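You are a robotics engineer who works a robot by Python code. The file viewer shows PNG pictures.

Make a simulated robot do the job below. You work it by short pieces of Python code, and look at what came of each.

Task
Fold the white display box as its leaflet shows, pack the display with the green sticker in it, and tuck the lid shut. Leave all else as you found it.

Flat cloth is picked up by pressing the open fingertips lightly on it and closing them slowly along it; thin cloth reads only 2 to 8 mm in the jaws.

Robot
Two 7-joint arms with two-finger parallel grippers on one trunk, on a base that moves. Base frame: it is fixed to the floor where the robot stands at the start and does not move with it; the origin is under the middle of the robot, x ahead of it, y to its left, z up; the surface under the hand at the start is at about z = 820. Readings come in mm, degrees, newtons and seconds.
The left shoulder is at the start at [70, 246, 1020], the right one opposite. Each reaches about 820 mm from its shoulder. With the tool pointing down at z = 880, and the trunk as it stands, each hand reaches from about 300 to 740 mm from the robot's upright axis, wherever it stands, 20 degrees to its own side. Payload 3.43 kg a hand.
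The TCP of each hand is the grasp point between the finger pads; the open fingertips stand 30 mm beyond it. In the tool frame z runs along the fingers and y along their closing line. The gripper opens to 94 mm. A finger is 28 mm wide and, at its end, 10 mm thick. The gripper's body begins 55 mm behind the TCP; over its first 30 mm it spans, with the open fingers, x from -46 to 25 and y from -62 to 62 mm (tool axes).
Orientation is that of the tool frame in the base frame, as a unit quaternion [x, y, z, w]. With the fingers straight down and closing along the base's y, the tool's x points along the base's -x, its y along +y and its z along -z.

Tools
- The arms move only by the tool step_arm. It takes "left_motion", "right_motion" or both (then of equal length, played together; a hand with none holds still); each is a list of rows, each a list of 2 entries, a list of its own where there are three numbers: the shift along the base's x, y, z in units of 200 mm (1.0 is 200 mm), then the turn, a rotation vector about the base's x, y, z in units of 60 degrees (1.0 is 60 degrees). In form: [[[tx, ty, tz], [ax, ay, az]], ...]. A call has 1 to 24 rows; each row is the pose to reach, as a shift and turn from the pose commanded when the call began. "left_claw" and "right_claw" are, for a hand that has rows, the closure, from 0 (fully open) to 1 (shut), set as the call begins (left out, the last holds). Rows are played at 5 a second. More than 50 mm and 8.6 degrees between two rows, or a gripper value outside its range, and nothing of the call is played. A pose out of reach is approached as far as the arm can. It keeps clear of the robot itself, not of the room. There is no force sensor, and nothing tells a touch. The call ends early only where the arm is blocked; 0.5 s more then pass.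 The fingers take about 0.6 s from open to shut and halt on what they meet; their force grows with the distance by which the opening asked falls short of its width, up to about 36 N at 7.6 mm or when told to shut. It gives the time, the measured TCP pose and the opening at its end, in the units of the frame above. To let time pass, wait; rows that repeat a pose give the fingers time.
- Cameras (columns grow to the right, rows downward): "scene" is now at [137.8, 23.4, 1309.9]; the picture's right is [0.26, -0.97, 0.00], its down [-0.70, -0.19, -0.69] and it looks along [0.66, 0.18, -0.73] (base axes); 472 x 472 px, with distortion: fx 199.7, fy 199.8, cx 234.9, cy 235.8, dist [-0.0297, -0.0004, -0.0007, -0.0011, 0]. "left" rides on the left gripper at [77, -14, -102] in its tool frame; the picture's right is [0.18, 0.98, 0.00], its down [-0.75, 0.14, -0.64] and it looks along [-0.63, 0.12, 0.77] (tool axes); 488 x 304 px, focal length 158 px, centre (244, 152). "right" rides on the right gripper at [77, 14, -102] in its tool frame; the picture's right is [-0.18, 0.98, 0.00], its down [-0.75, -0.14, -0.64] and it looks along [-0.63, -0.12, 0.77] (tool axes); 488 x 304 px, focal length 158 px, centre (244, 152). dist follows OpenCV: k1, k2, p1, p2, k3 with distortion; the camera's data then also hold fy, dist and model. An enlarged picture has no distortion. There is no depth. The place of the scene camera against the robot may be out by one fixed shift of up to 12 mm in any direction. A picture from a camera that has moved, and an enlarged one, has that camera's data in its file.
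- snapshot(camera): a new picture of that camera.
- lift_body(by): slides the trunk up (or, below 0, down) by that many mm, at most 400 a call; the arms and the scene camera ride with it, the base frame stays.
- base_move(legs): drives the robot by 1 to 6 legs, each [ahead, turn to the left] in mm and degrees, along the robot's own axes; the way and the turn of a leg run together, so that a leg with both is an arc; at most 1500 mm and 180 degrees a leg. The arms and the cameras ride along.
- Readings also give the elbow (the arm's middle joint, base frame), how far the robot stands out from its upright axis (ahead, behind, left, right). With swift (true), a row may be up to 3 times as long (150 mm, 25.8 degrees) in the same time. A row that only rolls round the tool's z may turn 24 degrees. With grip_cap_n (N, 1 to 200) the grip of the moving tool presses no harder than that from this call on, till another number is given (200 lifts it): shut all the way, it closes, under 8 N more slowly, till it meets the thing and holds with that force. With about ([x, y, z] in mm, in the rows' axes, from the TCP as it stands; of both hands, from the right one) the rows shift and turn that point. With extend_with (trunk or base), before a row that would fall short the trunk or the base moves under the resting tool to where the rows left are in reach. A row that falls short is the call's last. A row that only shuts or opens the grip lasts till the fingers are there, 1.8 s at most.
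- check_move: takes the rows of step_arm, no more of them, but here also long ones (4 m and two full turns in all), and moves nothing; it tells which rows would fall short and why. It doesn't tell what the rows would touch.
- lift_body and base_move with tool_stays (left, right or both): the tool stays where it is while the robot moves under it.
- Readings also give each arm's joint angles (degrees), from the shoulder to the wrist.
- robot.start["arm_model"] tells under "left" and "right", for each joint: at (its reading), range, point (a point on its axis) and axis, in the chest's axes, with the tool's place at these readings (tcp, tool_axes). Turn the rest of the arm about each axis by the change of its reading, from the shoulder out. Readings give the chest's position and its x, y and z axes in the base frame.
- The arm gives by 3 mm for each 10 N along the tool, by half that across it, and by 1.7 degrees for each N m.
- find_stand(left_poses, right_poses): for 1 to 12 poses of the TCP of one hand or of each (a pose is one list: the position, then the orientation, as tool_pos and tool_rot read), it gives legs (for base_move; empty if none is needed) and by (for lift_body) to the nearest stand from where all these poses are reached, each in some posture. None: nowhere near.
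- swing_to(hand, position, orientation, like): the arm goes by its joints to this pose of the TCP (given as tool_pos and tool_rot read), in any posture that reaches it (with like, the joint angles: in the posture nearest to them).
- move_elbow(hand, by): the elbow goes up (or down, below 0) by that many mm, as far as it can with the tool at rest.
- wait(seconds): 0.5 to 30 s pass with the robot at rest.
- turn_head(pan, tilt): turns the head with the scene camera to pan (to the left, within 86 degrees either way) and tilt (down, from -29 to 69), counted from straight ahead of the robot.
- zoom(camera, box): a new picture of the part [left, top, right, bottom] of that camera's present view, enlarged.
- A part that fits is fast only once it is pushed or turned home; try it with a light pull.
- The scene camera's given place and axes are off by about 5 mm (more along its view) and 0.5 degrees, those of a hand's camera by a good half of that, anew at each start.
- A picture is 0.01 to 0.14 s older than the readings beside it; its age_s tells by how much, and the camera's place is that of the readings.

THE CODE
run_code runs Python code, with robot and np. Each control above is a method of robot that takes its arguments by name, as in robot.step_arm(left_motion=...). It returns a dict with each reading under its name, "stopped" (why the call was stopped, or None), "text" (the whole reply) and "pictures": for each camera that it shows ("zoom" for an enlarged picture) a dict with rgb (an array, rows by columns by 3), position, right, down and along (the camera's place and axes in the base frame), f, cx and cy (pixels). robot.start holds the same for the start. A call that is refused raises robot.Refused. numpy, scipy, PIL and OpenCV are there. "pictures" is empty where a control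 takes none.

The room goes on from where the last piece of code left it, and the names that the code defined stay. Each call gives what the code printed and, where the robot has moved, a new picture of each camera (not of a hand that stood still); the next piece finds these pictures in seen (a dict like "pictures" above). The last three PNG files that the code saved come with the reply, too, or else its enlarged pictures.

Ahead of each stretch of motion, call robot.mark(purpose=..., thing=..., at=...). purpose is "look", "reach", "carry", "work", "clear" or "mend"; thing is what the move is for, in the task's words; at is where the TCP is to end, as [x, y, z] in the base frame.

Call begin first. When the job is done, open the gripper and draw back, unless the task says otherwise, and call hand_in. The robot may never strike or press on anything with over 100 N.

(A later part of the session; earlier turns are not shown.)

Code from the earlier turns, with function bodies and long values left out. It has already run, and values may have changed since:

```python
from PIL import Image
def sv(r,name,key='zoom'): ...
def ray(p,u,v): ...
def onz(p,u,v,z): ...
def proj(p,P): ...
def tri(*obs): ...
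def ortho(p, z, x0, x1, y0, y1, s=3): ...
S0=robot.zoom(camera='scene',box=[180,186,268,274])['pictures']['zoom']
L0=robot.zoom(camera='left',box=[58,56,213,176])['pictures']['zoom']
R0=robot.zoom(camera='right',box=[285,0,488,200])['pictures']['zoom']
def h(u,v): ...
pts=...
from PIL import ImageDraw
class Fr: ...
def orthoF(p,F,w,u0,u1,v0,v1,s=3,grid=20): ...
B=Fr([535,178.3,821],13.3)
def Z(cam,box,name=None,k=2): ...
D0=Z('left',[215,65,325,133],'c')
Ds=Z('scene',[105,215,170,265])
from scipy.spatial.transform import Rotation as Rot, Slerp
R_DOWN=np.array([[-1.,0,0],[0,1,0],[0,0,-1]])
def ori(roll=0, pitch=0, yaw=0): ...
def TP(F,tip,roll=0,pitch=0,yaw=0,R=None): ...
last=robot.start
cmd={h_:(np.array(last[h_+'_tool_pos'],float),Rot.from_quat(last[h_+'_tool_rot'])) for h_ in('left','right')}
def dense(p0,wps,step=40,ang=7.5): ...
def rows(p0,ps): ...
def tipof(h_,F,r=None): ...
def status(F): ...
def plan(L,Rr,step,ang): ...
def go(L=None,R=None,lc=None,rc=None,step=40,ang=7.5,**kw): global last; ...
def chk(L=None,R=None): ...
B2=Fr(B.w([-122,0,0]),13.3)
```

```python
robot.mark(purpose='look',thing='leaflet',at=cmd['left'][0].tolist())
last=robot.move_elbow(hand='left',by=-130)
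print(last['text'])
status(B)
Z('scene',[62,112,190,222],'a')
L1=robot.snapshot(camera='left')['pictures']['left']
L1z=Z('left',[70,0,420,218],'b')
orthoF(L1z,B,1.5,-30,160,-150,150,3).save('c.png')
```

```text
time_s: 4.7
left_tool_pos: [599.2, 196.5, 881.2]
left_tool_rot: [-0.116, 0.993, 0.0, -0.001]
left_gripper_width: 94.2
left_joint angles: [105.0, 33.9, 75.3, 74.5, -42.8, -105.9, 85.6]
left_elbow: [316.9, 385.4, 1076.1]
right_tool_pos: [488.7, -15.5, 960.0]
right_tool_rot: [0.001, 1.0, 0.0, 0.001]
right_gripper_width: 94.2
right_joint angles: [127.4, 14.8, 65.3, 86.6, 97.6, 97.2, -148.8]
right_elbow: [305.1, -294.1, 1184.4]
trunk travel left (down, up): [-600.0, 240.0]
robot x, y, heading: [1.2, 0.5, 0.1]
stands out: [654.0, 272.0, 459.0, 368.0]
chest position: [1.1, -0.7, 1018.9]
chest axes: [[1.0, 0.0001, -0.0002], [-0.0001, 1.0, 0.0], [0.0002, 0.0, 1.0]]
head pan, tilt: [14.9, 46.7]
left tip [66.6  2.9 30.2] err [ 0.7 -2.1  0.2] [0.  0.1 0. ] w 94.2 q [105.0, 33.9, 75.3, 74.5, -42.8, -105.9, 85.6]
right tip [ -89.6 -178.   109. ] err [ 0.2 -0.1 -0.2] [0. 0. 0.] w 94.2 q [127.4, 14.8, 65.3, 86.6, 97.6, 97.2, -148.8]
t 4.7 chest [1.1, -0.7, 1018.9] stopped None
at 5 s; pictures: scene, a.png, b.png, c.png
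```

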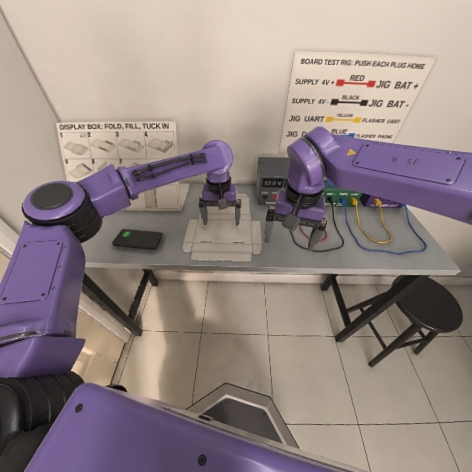

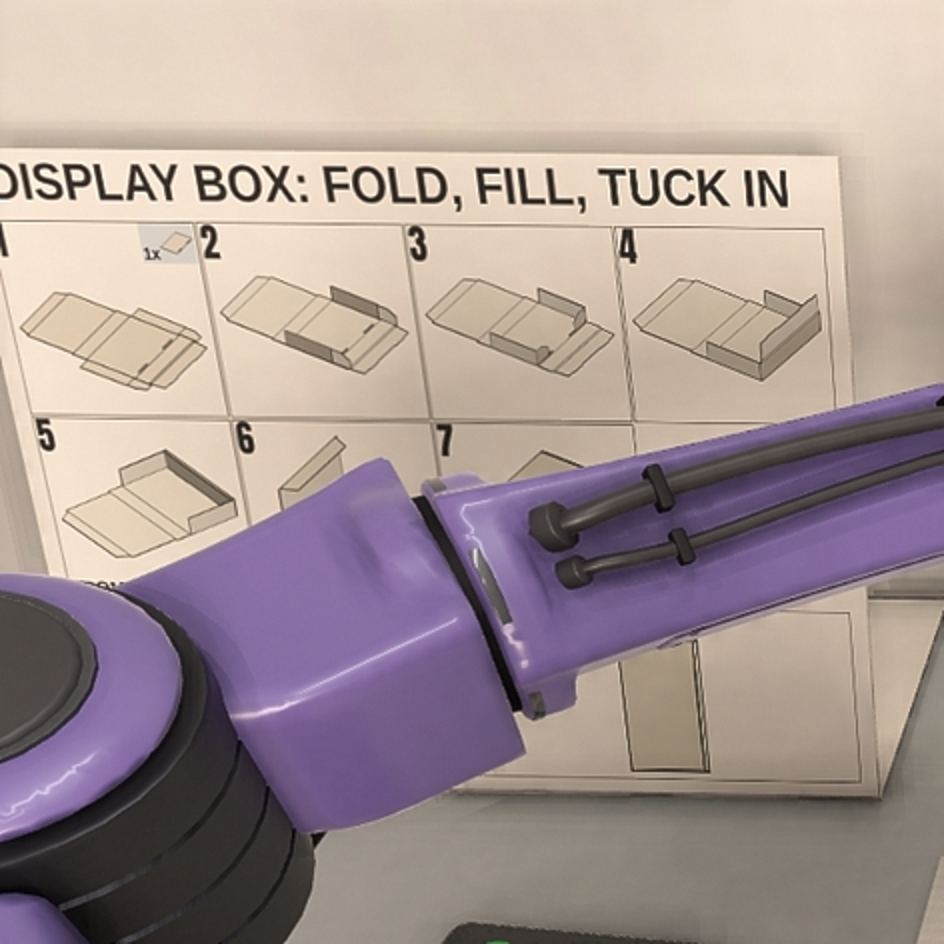

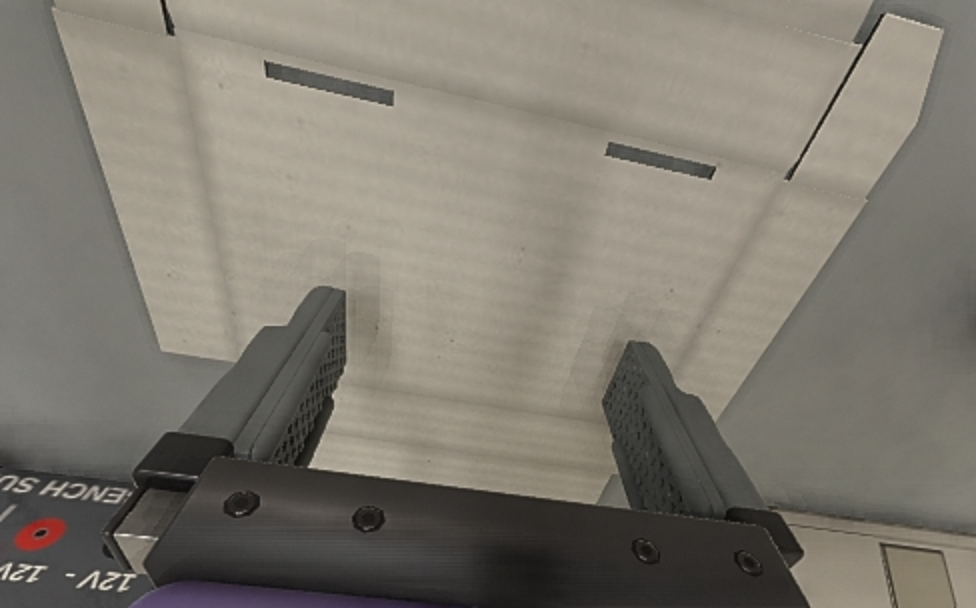

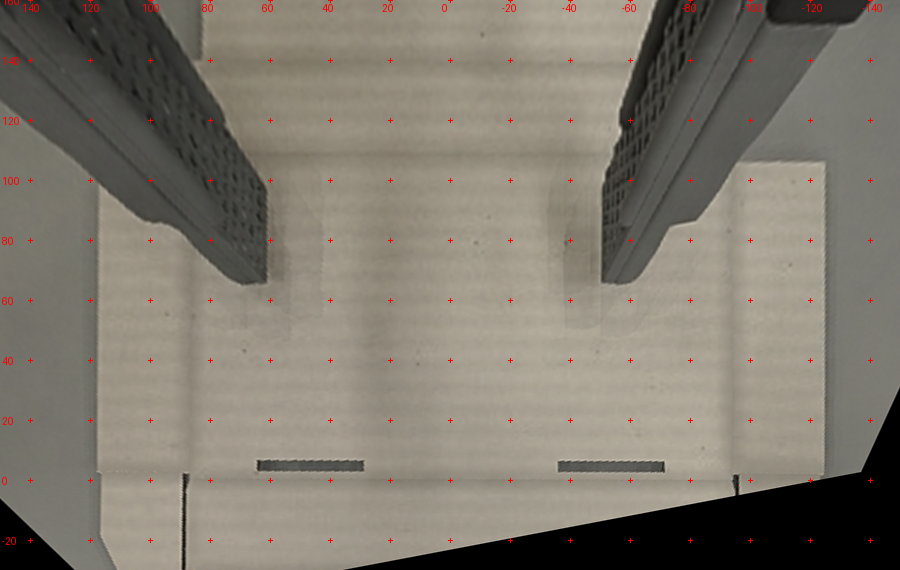

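```python
from scipy.optimize import least_squares
def adj(p,c):
    # c: shift (cam axes) and turn (deg, cam axes)
    A=np.stack([p['right'],p['down'],p['along']],1); q=dict(p)
    q['position']=p['position']+A@c[:3]; A2=A@Rot.from_rotvec(np.radians(c[3:6])).as_matrix()
    q['right'],q['down'],q['along']=A2.T; return q
names=['innerL','innerR','slotL_l','slotL_r','slotR_l','slotR_r','sideL_back','sideR_back','earLgap','earRgap','earLtip','earRtip']
obs=[]
for k,(s,l,r) in pts.items(): obs+=[(k,'s',S0,s),(k,'l',L0,l),(k,'r',R0,r)]
obs+=[('earRgap','s',S0,(775,622)),('earRgap','l',L0,(258,255)),('earLtip','s',S0,(47,714)),('earLtip','l',L0,(727,127)),('earRtip','s',S0,(847,732)),('earRtip','l',L0,(136,155)),('earRtip','r',R0,(389,310))]
for k,q in dict(slotR_r=(265,68),slotR_l=(393,98),slotL_r=(608,149),slotL_l=(713,173),earLgap=(790,179),earRgap=(173,34),sideR_back=(160,350),earLtip=(943,30)).items(): obs.append((k,'l',L1z,q))
Rl=Rot.from_quat(last['left_tool_rot']).as_matrix();Pl=np.array(last['left_tool_pos'])
fing=[(Pl+Rl@np.array(t),q) for t,q in (([14,-47.1,30],(345,291)),([-14,-47.1,30],(346,357)),([14,47.1,30],(628,341)),([-14,47.1,30],(603,400)))]
for X,q in fing: print(proj(L1z,X)[0]*2+.5,q)
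P0=np.array([onz(S0,*h(*[o for o in obs if o[0]==k and o[1]=='s'][0][3]),822)[:2] for k in names])
def res(x,wf=0.3):
    c={'s':x[0:6],'l':x[6:12],'r':x[12:18]}; z=x[18]; P=x[19:].reshape(-1,2); r=[]
    for k,cn,p,q in obs:
        sig=0.5*p['f']/np.linalg.norm(np.r_[P[names.index(k)],z]-p['position'])*1.3
        r+=list((proj(adj(p,c[cn]),np.r_[P[names.index(k)],z])[0]-h(*q))/sig)
    for X,q in fing: r+=list((proj(adj(L1z,c['l']),X)[0]-h(*q))*wf)
    r+=list(c['s']/[6,6,7,.4,.4,.4])+list(c['l']/[2,2,2.5,.25,.25,.25])+list(c['r']/[2,2,2.5,.25,.25,.25])
    return np.array(r)
for wf in (0,1):
    s=least_squares(res,np.r_[np.zeros(18),822,P0.ravel()],args=(wf,))
    x=s.x;print(wf,s.cost,x[:18].reshape(3,6).round(2),x[18],np.sqrt(np.linalg.inv(s.jac.T@s.jac)[18,18]))
    for k,P in zip(names,x[19:].reshape(-1,2)): print(k,B.l(np.r_[P,821])[:2].round(1),end='; ')
    print()
CAL={'scene':x[0:6],'left':x[6:12],'right':x[12:18]}
```

```text
[341.89157125 291.36574094] (345, 291)
[343.59612969 367.95310061] (346, 357)
[633.62460244 342.4510582 ] (628, 341)
[603.51074493 408.27009449] (603, 400)
0 11.224674569699665 [[-4.17  2.08  9.9  -0.13 -0.09  0.09]
 [ 1.08  1.36 -3.19 -0.05  0.02 -0.1 ]
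 [-1.09 -0.73  2.22  0.18 -0.24 -0.24]] 819.933321486939 1.6973754296097825
innerL [-67.4  86.4]; innerR [-68.  -90.8]; slotL_l [ 4.3 68. ]; slotL_r [ 4.3 31.9]; slotR_l [  4.3 -36.2]; slotR_r [  4.  -72.4]; sideL_back [110.4 123.1]; sideR_back [ 109.6 -128.4]; earLgap [ 1.3 93.5]; earRgap [  1.1 -97.2]; earLtip [-39.7 112.2]; earRtip [ -40.2 -117.1]; 
1 20.306806099699724 [[-3.6   1.49  9.55 -0.09 -0.07  0.09]
 [ 0.15  2.08 -3.98 -0.11  0.04 -0.1 ]
 [-1.57  0.19  1.77  0.14 -0.25 -0.22]] 821.0724556383461 0.8742477183284586
innerL [-67.1  85.6]; innerR [-67.7 -91.5]; slotL_l [ 4.7 67.1]; slotL_r [ 4.7 31.1]; slotR_l [  4.7 -37. ]; slotR_r [  4.4 -73.2]; sideL_back [110.8 122.3]; sideR_back [ 110.  -129.2]; earLgap [ 1.6 92.7]; earRgap [  1.4 -98. ]; earLtip [-39.3 111.4]; earRtip [ -39.8 -117.8];
at 5 s; pictures: none, as the robot has not moved
```

```python
robot.mark(purpose='reach',thing='white display box',at=TP(B,[66,5,-2.5])[0].tolist())
go(L=[TP(B,[66,5,6]),TP(B,[66,5,-2.5])+(5,)])
status(B)
L2=Z('left',[70,0,420,218],'b')
```

```text
left tip [66.9  3.3  1.8] err [ 0.8 -1.7  4.3] [-0.  -0.2  0.1] w 94.1 q [102.9, 34.2, 73.8, 75.4, -46.0, -101.5, 83.9]
right tip [ -90.3 -178.   109.3] err [-0.6 -0.2  0.1] [0. 0. 0.] w 94.2 q [127.4, 14.8, 65.3, 86.6, 97.6, 97.2, -148.8]
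t 5.9 chest [0.4, -0.9, 1019.0] stopped None
at 6 s; pictures: scene, left, b.png
```

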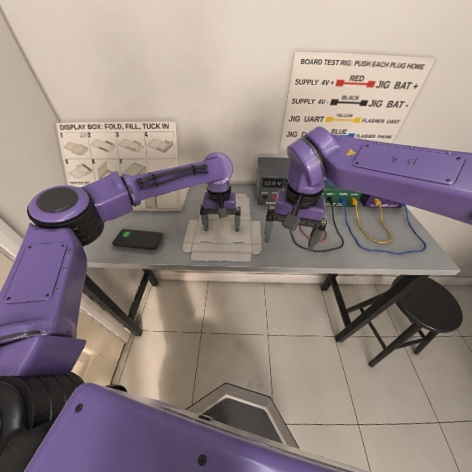

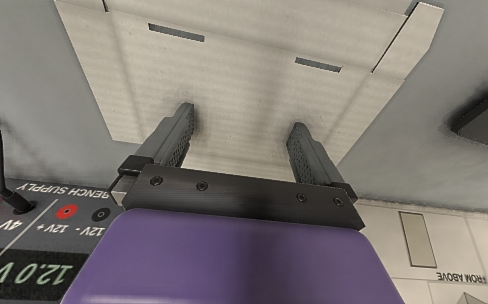

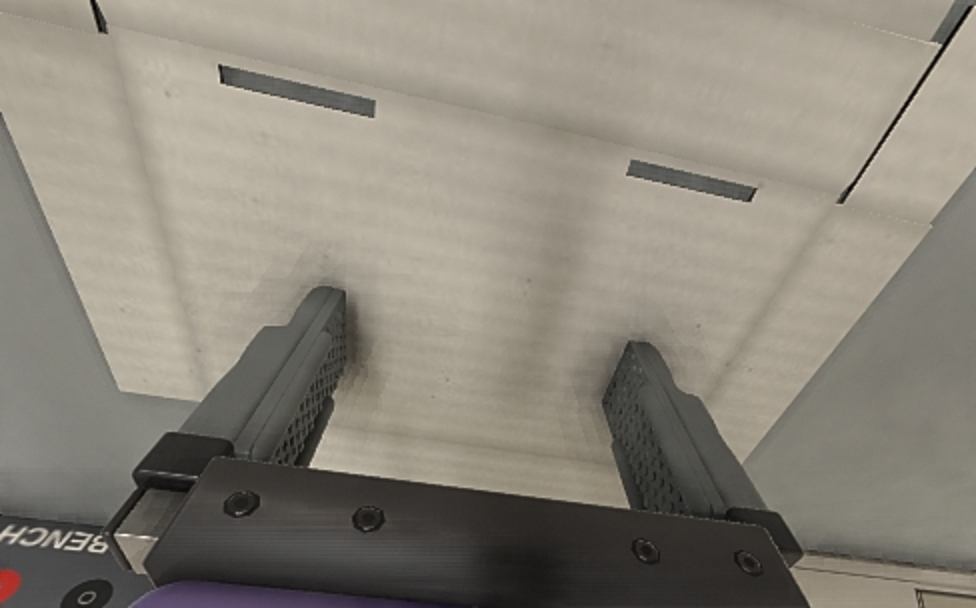

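```python
cmd['left']=(cmd['left'][0]+B.R@np.array([0.7,-1.9,0]),cmd['left'][1])
robot.mark(purpose='work',thing='white display box',at=TP(B2,[66.7,3.1,-1])[0].tolist())
go(L=[TP(B,[63,3.1,-0.5]),TP(B2,[72,3.1,-0.5])+(18,),TP(B2,[66.7,3.1,-2.5])],R=[TP(B2,[12,-175,25],45)+(12,)],rc=1)
status(B2)
def C(p,cam): return adj(p,CAL[cam])
def ZC(cam,box,name=None,k=2): return C(Z(cam,box,name,k),cam)
L3=ZC('left',[40,0,460,261])
orthoF(L3,B2,1.5,-50,160,-150,150,3).save('a.png')
S3=ZC('scene',[160,210,300,350],'b')
orthoF(S3,B2,1.5,-90,160,-200,150,2.5).save('c.png')
```

```text
left tip [67.7  5.7  0.8] err [0.8 2.6 3.3] [-0.  -0.3  0.1] w 94.1 q [108.8, 46.8, 71.8, 107.8, -49.1, -98.6, 101.8]
right tip [  12.9 -176.    23.8] err [ 0.8 -1.  -1.1] [-0.2 -0.2 -0.1] w 0.0 q [97.1, 44.6, 78.5, 101.6, 114.7, 64.8, -169.3]
t 8.1 chest [-0.8, -1.4, 1019.0] stopped None
at 8 s; pictures: scene, right, left, a.png, b.png, c.png
```

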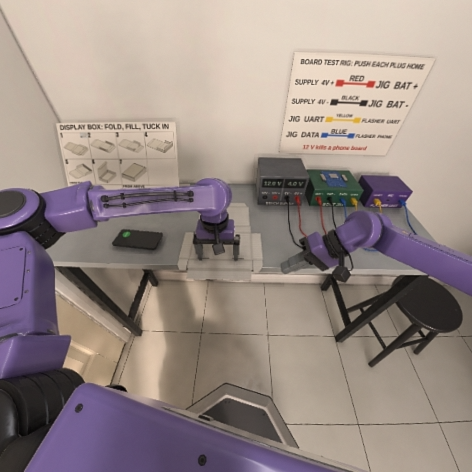

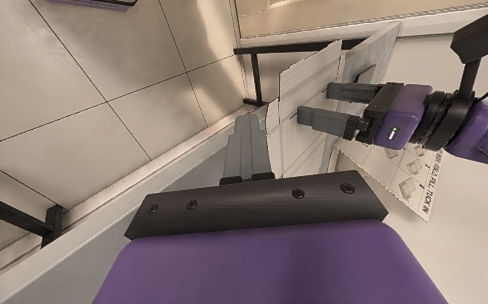

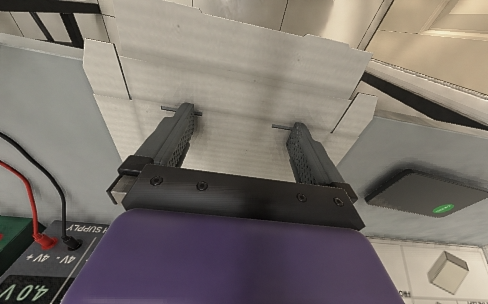

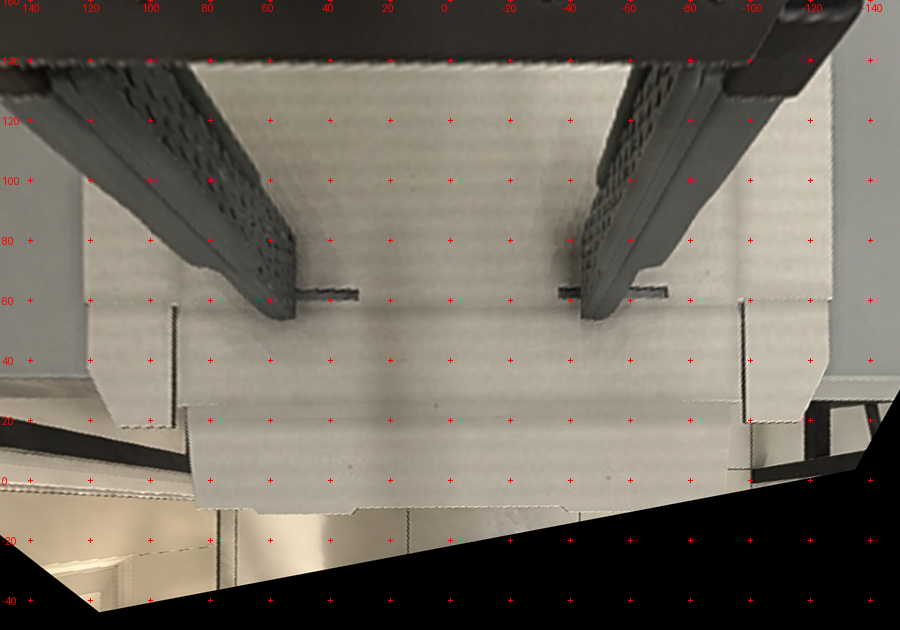

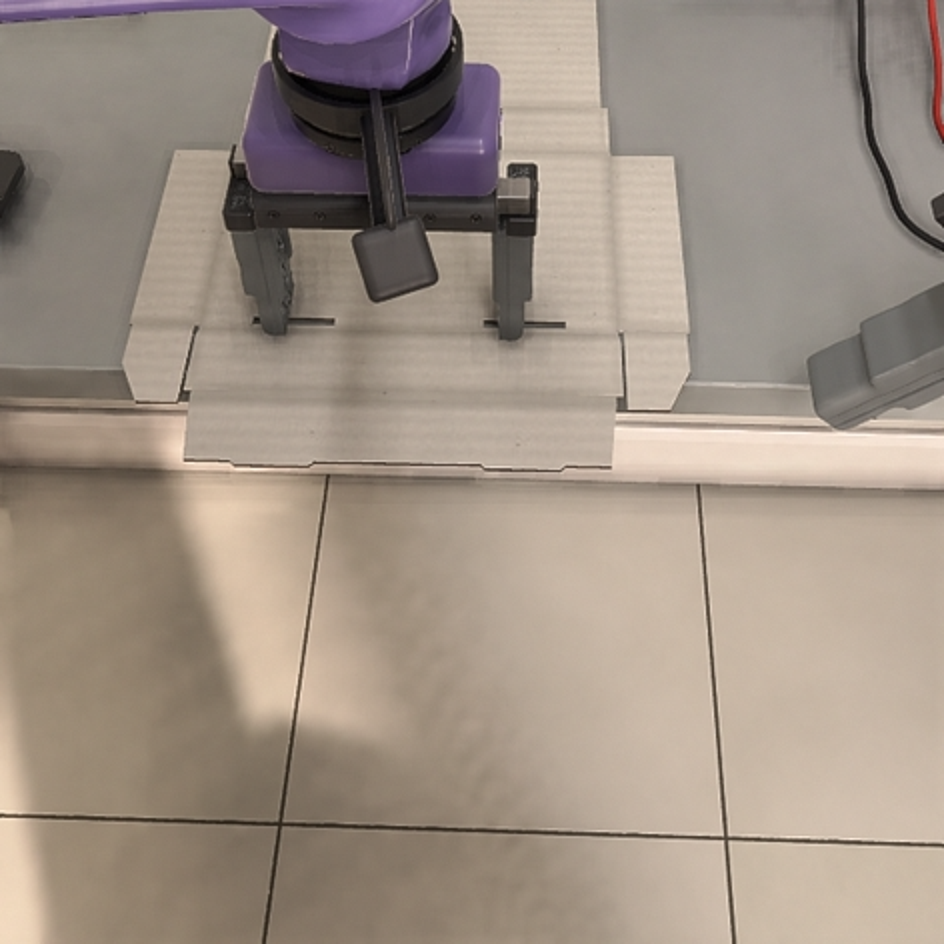

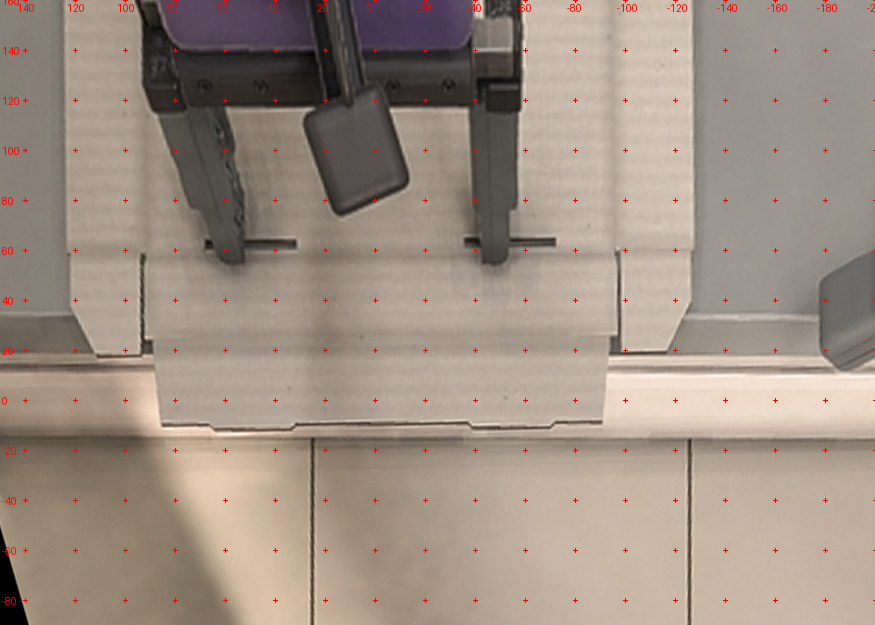

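```python
S3z=Z('scene',[55,115,185,200],'a')
robot.mark(purpose='mend',thing='white display box',at=TP(B2,[94,3.1,-4])[0].tolist())
go(L=[TP(B2,[70,3.1,7]),TP(B2,[120,3.1,8])+(25,),TP(B2,[124,3.1,2]),TP(B2,[124,3.1,-4]),TP(B2,[124,3.1,-4]),TP(B2,[94,3.1,-4])+(6,)])
status(B2)
L3=ZC('left',[40,0,460,261])
orthoF(L3,B2,1.5,-50,160,-150,150,3).save('b.png')
```

```text
left tip [95.5  4.6  0.9] err [1.3 1.6 4.9] [-0.1 -0.5  0. ] w 94.2 q [107.3, 44.5, 72.5, 101.2, -48.7, -99.2, 97.8]
right tip [  12.4 -176.2   23.7] err [ 0.4 -1.1 -1.2] [-0.3 -0.1 -0.1] w 0.0 q [97.1, 44.6, 78.5, 101.7, 114.6, 64.8, -169.3]
t 11.0 chest [-1.0, -1.2, 1018.9] stopped None
at 11 s; pictures: scene, left, a.png, b.png
```

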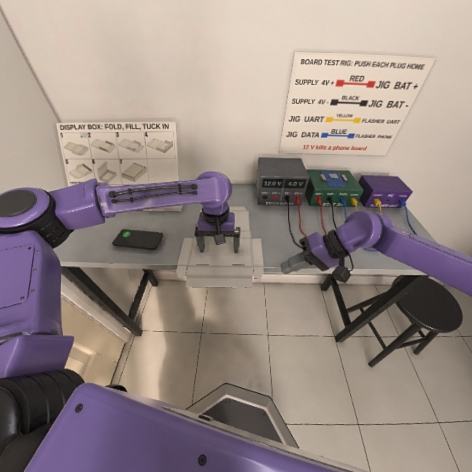

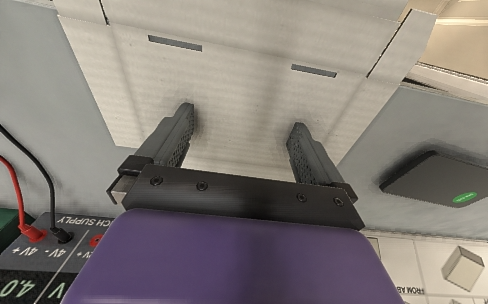

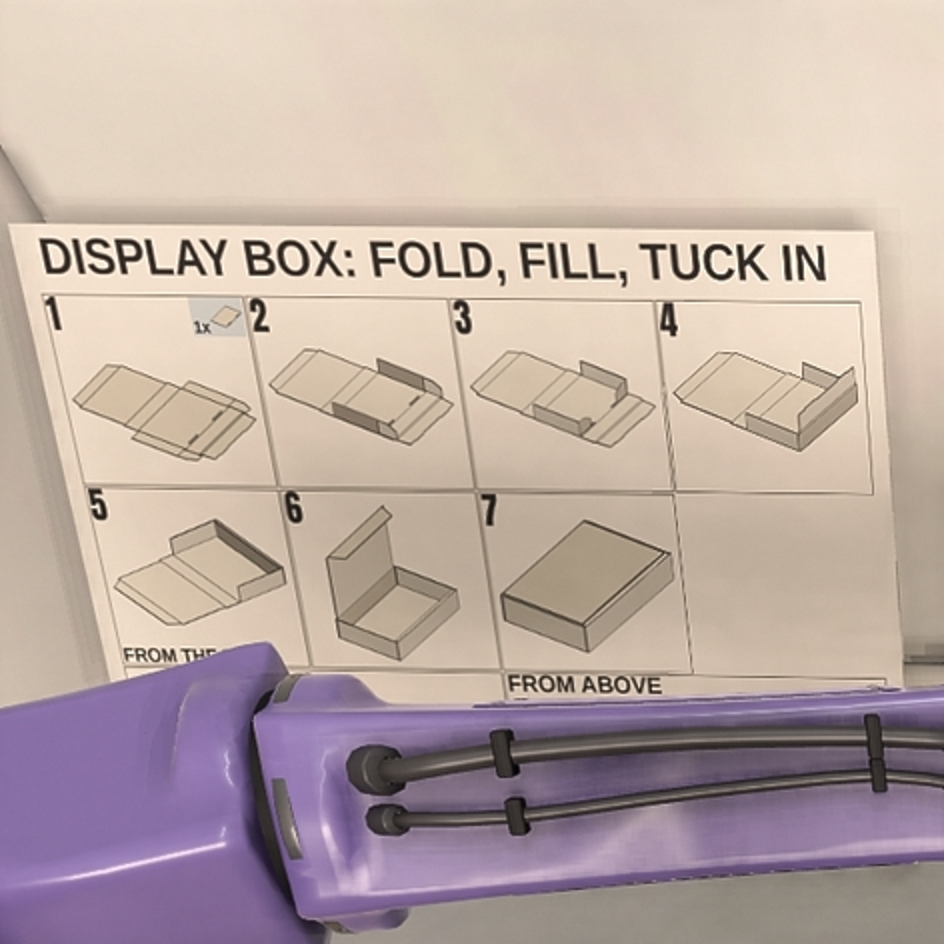

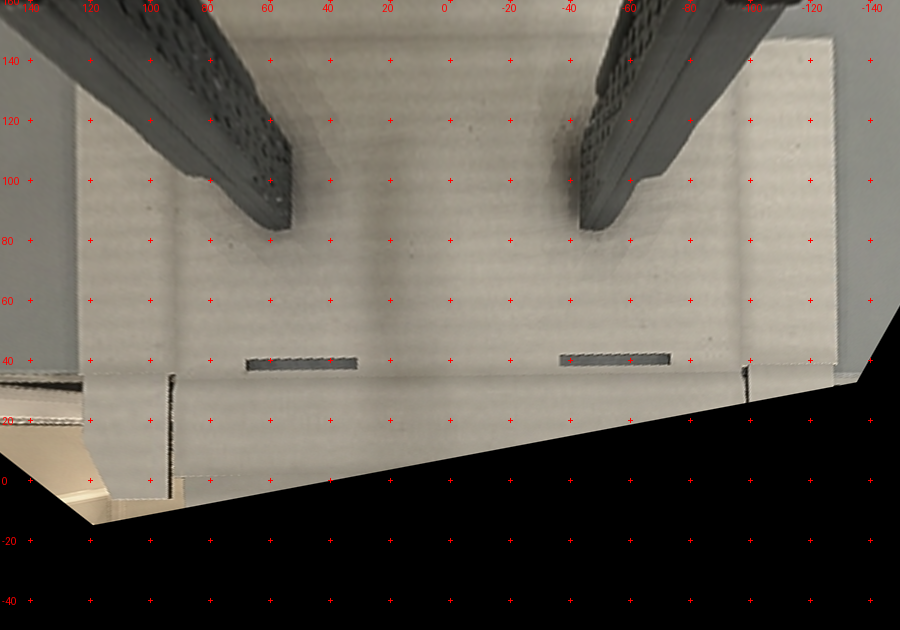

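```python
robot.mark(purpose='work',thing='white display box',at=TP(B2,[56,3.1,-4])[0].tolist())
go(L=[TP(B2,[55,3.1,-4.5])+(5,)])
status(B2)
L3=ZC('left',[40,0,460,261])
orthoF(L3,B2,1.5,-50,160,-150,150,3).save('b.png')
R3=ZC('right',[180,20,420,170],'a')
orthoF(R3,B2,1.5,-90,160,-150,150,3).save('c.png')
```

```text
left tip [56.6  4.9  0.7] err [1.4 1.8 5.2] [-0.1 -0.5  0. ] w 94.2 q [109.7, 47.4, 71.7, 110.1, -49.0, -98.6, 103.4]
right tip [  12.4 -176.2   23.7] err [ 0.4 -1.1 -1.2] [-0.3 -0.1 -0.1] w 0.0 q [97.4, 44.7, 78.6, 101.7, 114.7, 65.1, -169.2]
t 13.1 chest [-0.9, -0.2, 1017.5] stopped None
at 13 s; pictures: scene, left, b.png, a.png, c.png
```

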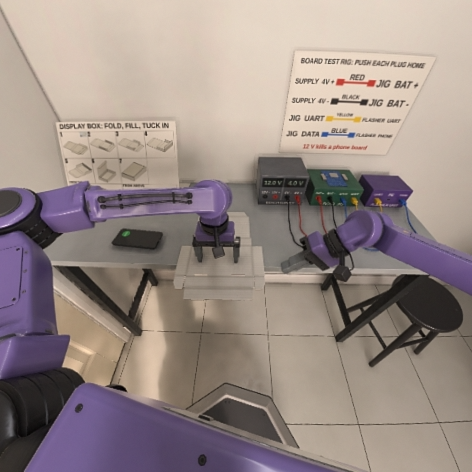

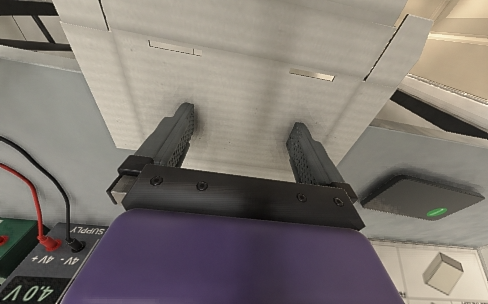

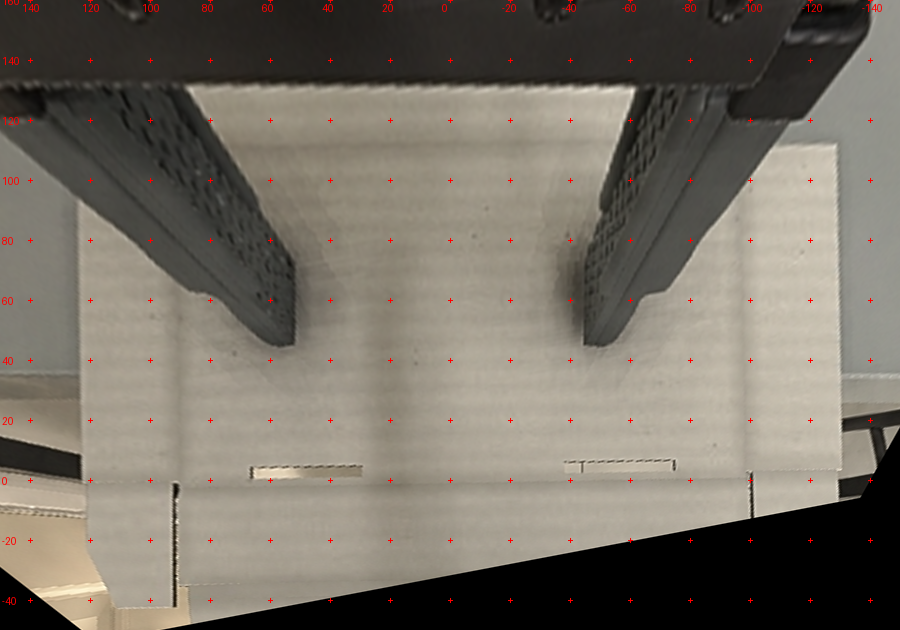

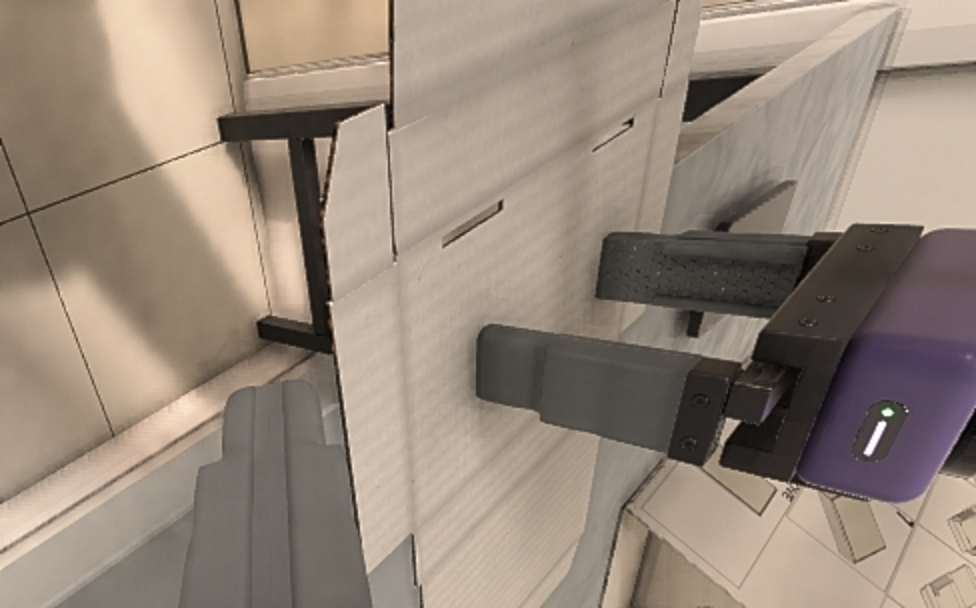

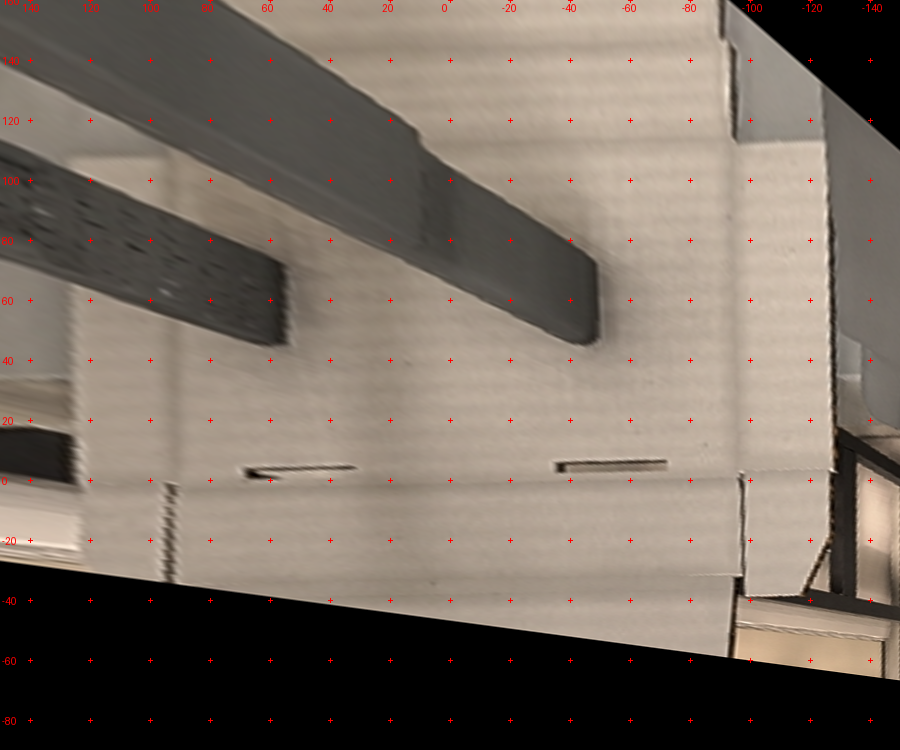

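```python
B3=Fr(B2.w([-0.3,-3.3,0]),14.4)
VC=93.5
def side_tip(th,al=40,rho=22):
    t=np.radians(th);a=np.radians(al)
    K=np.array([0,1.2])+rho*np.array([np.cos(t),np.sin(t)])+6*np.array([np.sin(t),-np.cos(t)])
    return K-5*np.array([-np.cos(a),np.sin(a)])-5*np.array([np.sin(a),np.cos(a)])
def sp(sg,sw,u=13,al=40,F=None): return TP(F or B3,[u,sg*(VC+sw[0]),sw[1]],-sg*al)
for th in (0,20,40,60,80,105): print(th,side_tip(th).round(1))
path=[sp(-1,(48,-10))+(25,),sp(-1,(34,-18))+(15,),sp(-1,(31,-6))+(12,)]+[sp(-1,side_tip(t)) for t in (20,35,50,65,80,93,105)]
chk(R=path)
robot.mark(purpose='work',thing='right side wall of the box',at=path[-1][0].tolist())
go(R=path)
status(B3)
R4=ZC('right',[150,20,390,170],'a')
L4=ZC('left',[40,0,260,170],'b')
S4=ZC('scene',[165,215,295,320],'c')
```

```text
0 [ 22.6 -11.8]
20 [23.3 -4. ]
40 [21.3  3.7]
60 [16.8 10.2]
80 [10.3 14.8]
105 [ 0.7 17. ]
every row is in reach
left tip [56.3  8.9  0.8] err [0.7 3.6 5.3] [-0.  -0.2 -0.1] w 93.7 q [109.3, 47.6, 71.6, 110.4, -49.4, -98.3, 103.2]
right tip [ 12.7 -95.4  16. ] err [-0.4 -1.2 -0.9] [-0.1 -0.1 -0. ] w 0.0 q [99.4, 31.1, 76.9, 99.4, 110.7, 59.7, -156.6]
t 16.0 chest [-1.5, 0.3, 1021.4] stopped None
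at 16 s; pictures: scene, right, a.png, b.png, c.png
```

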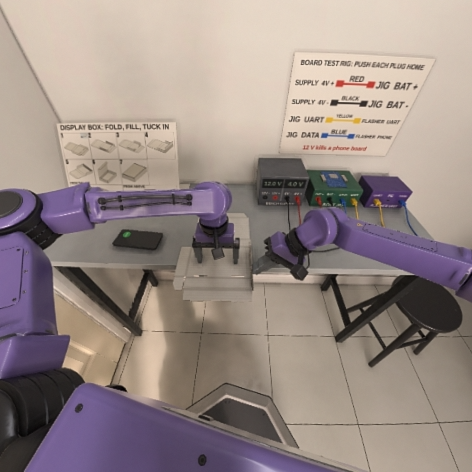

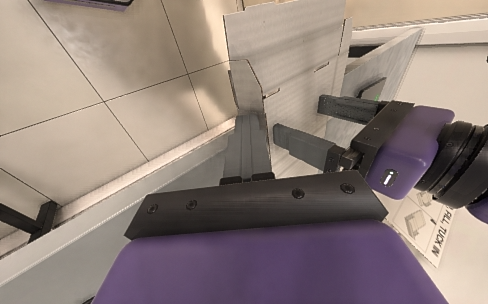

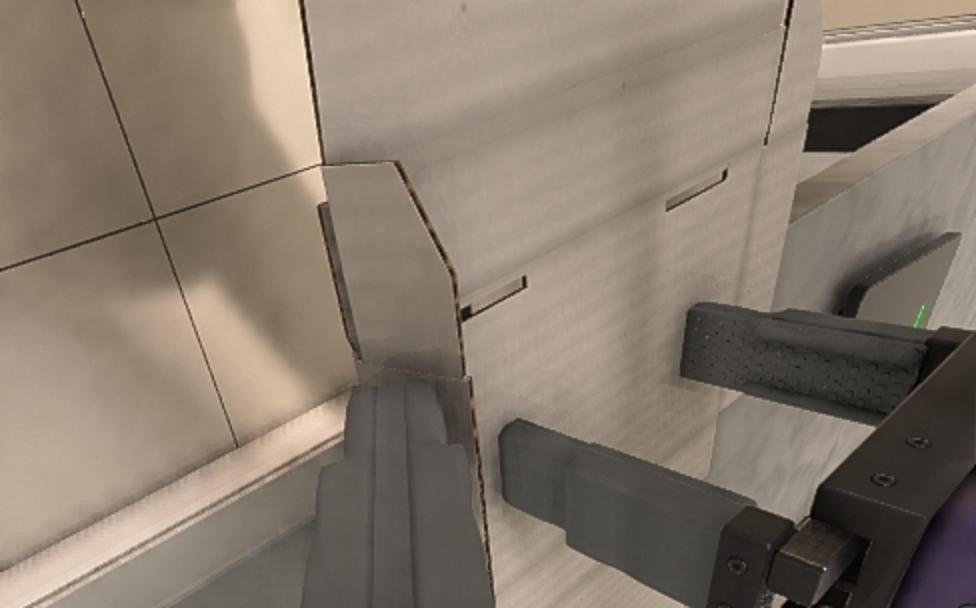

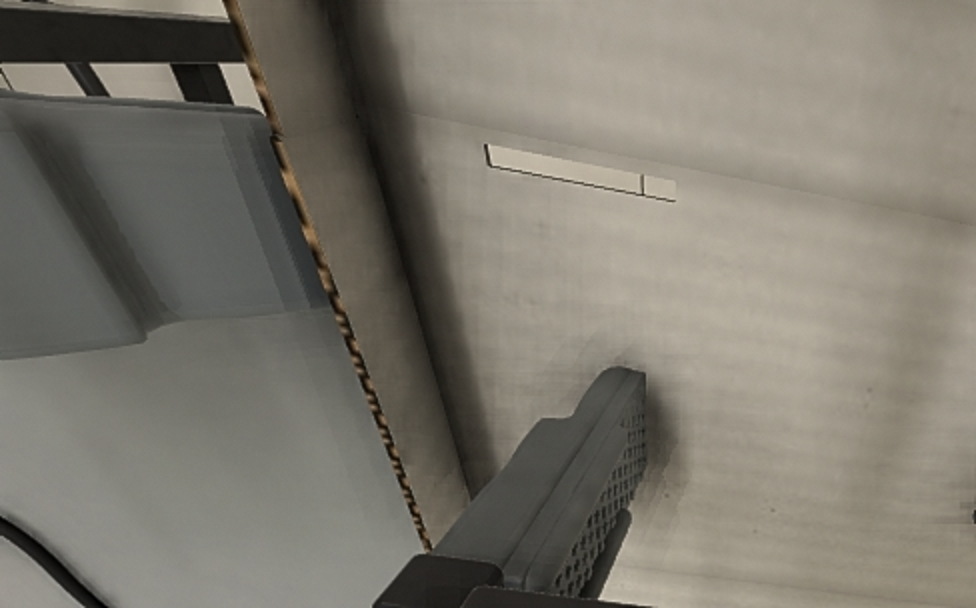

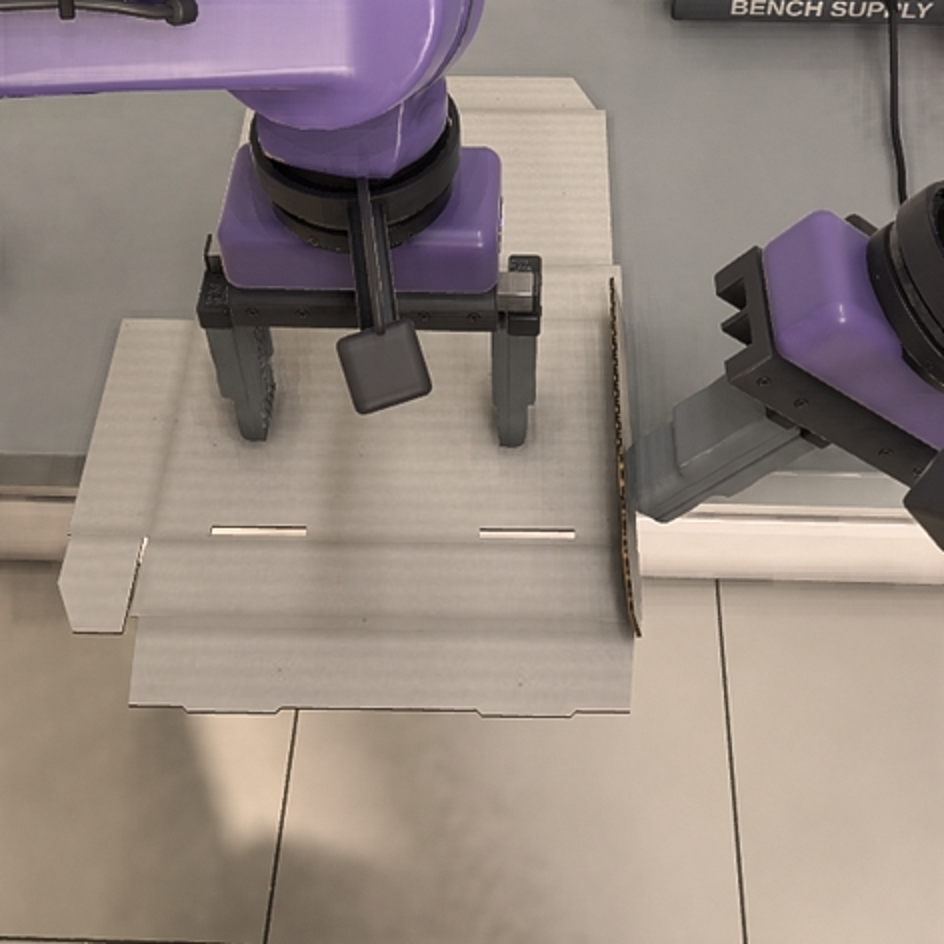

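```python
def T4(R=np.eye(3),t=(0,0,0)):
    M=np.eye(4);M[:3,:3]=R;M[:3,3]=t;return M
def rx(a): return Rot.from_euler('x',a,degrees=True).as_matrix()
def ry(a): return Rot.from_euler('y',a,degrees=True).as_matrix()
def rz(a): return Rot.from_euler('z',a,degrees=True).as_matrix()
A0=dict(sR=0,sL=0,eR=0,eL=0,f=0,r1=0,r2=0,b=0,l=0,t=0)
def model(a,w0=1.0):
    a={**A0,**a}; P={}
    def put(n,M,pts): P[n]=np.array([(M@np.r_[p,0,1])[:3] for p in pts])
    Mb=T4(t=(0,0,w0))
    put('base',Mb,[(0,-VC),(111.5,-VC),(111.5,VC),(0,VC)])
    for sg,n in((-1,'R'),(1,'L')):
        put('slot'+n,Mb,[(3,sg*34),(6.5,sg*34),(6.5,sg*70.3),(3,sg*70.3)])
        M=Mb@T4(rx(sg*a['s'+n]),(0,sg*VC,0))
        put('side'+n,M,[(1.5,0),(1.5,sg*32.2),(110.5,sg*32.2),(110.5,0)])
        E=M@T4(ry(a['e'+n]),(1.5,0,0))
        put('ear'+n,E,[(0,sg*2.5),(-41,sg*2.5),(-41,sg*21),(-21,sg*31.3),(0,sg*31.3)])
    M=Mb@T4(ry(a['f'])); put('front',M,[(0,-94.5),(-33,-94.5),(-33,94.5),(0,94.5)])
    M=M@T4(ry(a['r1']),(-33,0,0)); put('ridge',M,[(0,-91.5),(-4,-91.5),(-4,91.5),(0,91.5)])
    M=M@T4(ry(a['r2']),(-4,0,0)); put('inner',M,[(0,-91.5),(-30.5,-88.5),(-30.5,-69),(-32.7,-67),(-32.7,-37),(-30.5,-35),(-30.5,35),(-32.7,37),(-32.7,67),(-30.5,69),(-30.5,88.5),(0,91.5)])
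    M=Mb@T4(ry(-a['b']),(111.5,0,0)); put('back',M,[(0,-94),(33,-94),(33,94),(0,94)])
    M=M@T4(ry(-a['l']),(33,0,0)); put('lid',M,[(0,-90.5),(106,-90.5),(106,90.5),(0,90.5)])
    M=M@T4(ry(-a['t']),(106,0,0)); put('tuck',M,[(0,-86),(25.5,-74.5),(25.5,74.5),(0,86)])
    return P
def over(p,F,a,name,k=2,only=None):
    im=Image.fromarray(p['rgb']).resize((p['rgb'].shape[1]*k,p['rgb'].shape[0]*k),Image.BICUBIC); d=ImageDraw.Draw(im)
    for n,Q in model(a).items():
        if only and not any(n.startswith(o) for o in only): continue
        W=F.w(Q)
        for i in range(len(W)):
            seg=np.linspace(W[i],W[(i+1)%len(W)],12)
            seg=seg[(seg-p['position'])@p['along']>15]
            if len(seg)>1: d.line([tuple(x) for x in (proj(p,seg)+.5)*k-.5],fill=(255,0,0))
    im.save(name+'.png')
def fit(ob,F,a,free,pose=False):
    # ob: (pic, panel, index, (u,v) in the doubled picture)
    def mk(x):
        aa={**a,**dict(zip(free,x))}
        FF=Fr(F.w([x[-3],x[-2],0]),F.th+x[-1]) if pose else F
        return aa,FF
    def rs(x):
        aa,FF=mk(x);P=model(aa)
        return np.concatenate([(proj(p,FF.w(P[n][i]))[0]-h(*q))*np.linalg.norm(FF.w(P[n][i])-p['position'])/p['f'] for p,n,i,q in ob])
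    s=least_squares(rs,[a.get(k,0) for k in free]+([0,0,0] if pose else []))
    print(dict(zip(free+['du','dv','dth'],s.x.round(1).tolist())),'res mm',s.fun.round(1).tolist())
    return mk(s.x)
fit([(R4,'sideR',1,(470,377)),(L4,'sideR',1,(277,138)),(S4,'sideR',2,(611,279)),(R4,'earR',2,(398,162))],B3,dict(sR=100),['sR','eR'])
robot.mark(purpose='work',thing='right side wall of the box',at=sp(-1,(20,16))[0].tolist())
go(R=[sp(-1,(20,16))+(10,)])
R5=ZC('right',[150,20,390,170],'a')
L5=ZC('left',[40,0,260,170],'b')
S5=ZC('scene',[165,215,295,320]); over(S5,B3,dict(sR=80),'c')
```

```text
{'sR': 104.8, 'eR': 3.6} res mm [0.6, 3.7, 0.7, 1.9, -0.6, -3.5, 1.6, 4.5]
at 18 s; pictures: scene, right, a.png, b.png, c.png
```

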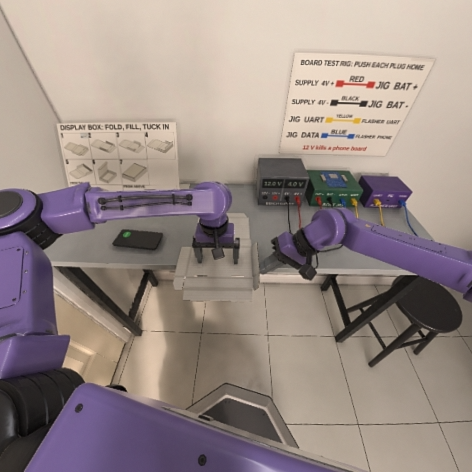

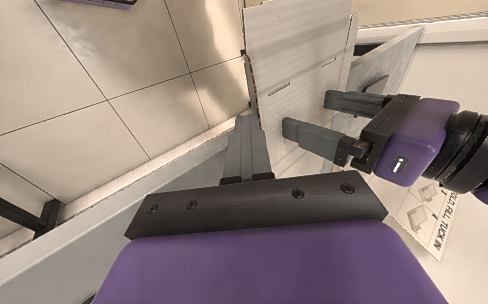

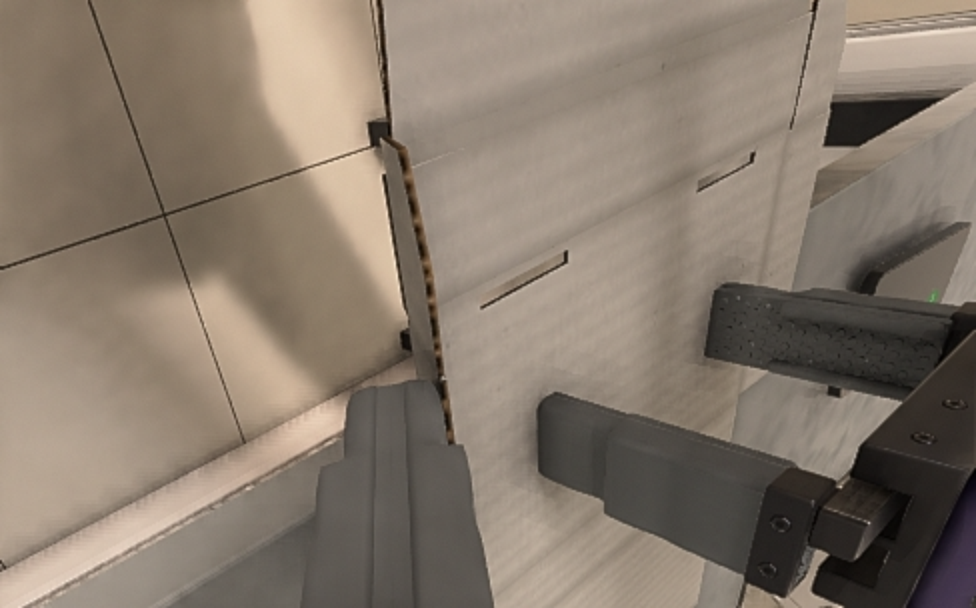

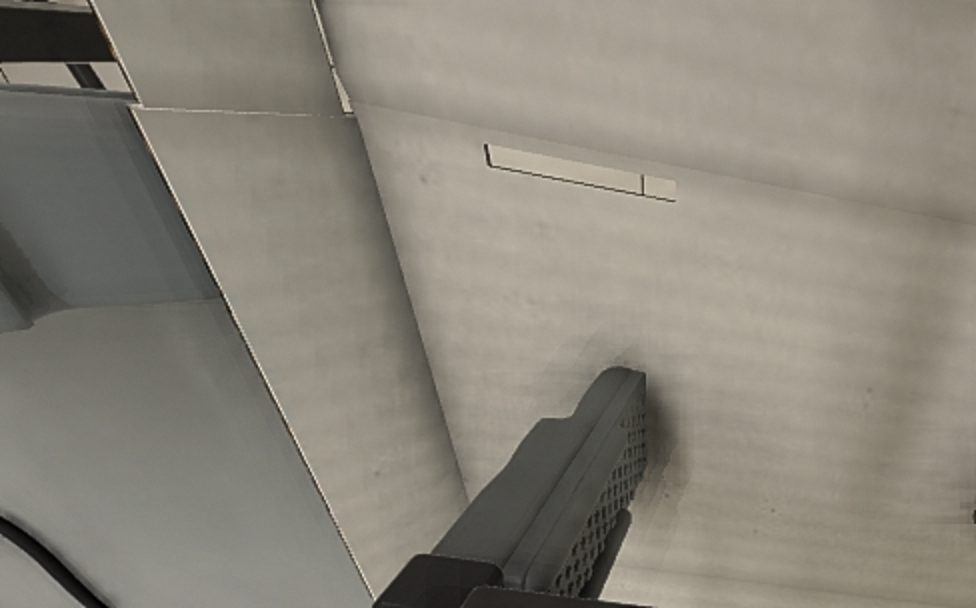

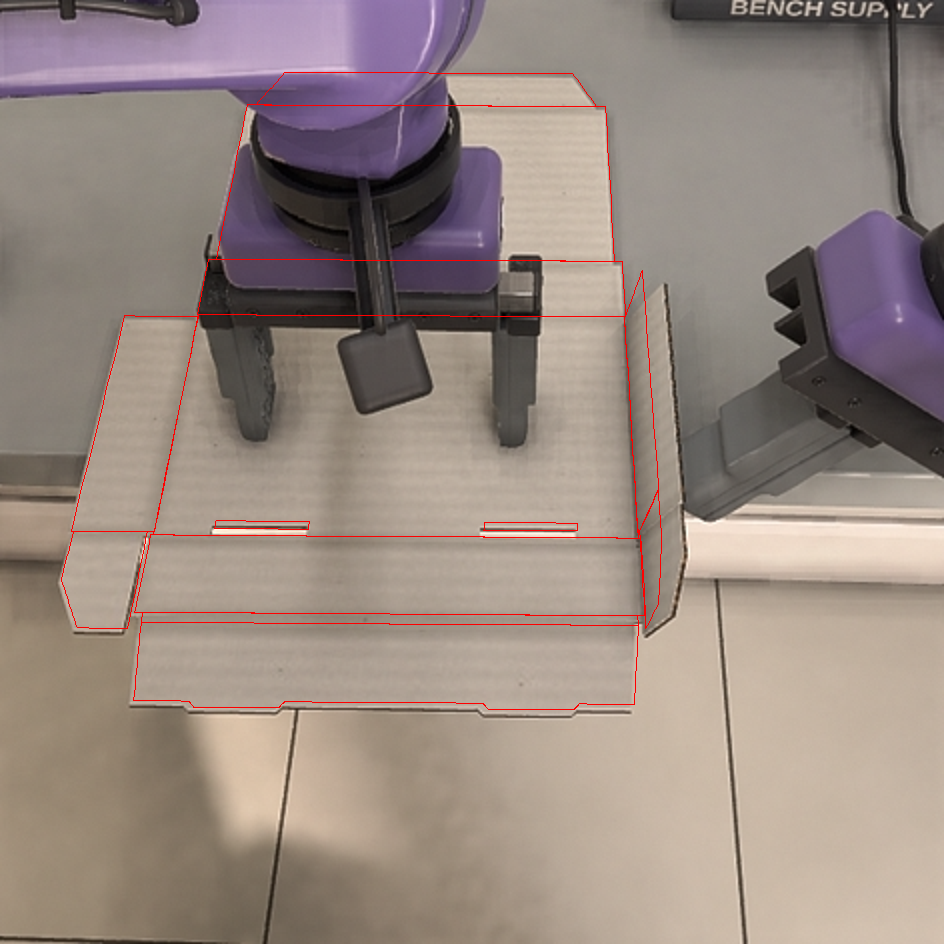

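```python
fit([(R5,'sideR',1,(442,379)),(L5,'sideR',1,(132,106)),(S5,'sideR',2,(665,286)),(S5,'sideR',1,(683,503))],B3,dict(sR=60),['sR'])
go(R=[sp(-1,(36,12))+(10,)])
R5=ZC('right',[150,20,390,170],'a')
L5=ZC('left',[20,0,240,170],'b')
S5=ZC('scene',[165,215,295,320]); over(S5,B3,dict(sR=40),'c')
```

```text
{'sR': 60.8} res mm [0.4, 2.8, -1.9, 1.8, 0.3, -4.3, 0.9, -3.3]
at 18 s; pictures: scene, right, a.png, b.png, c.png
```

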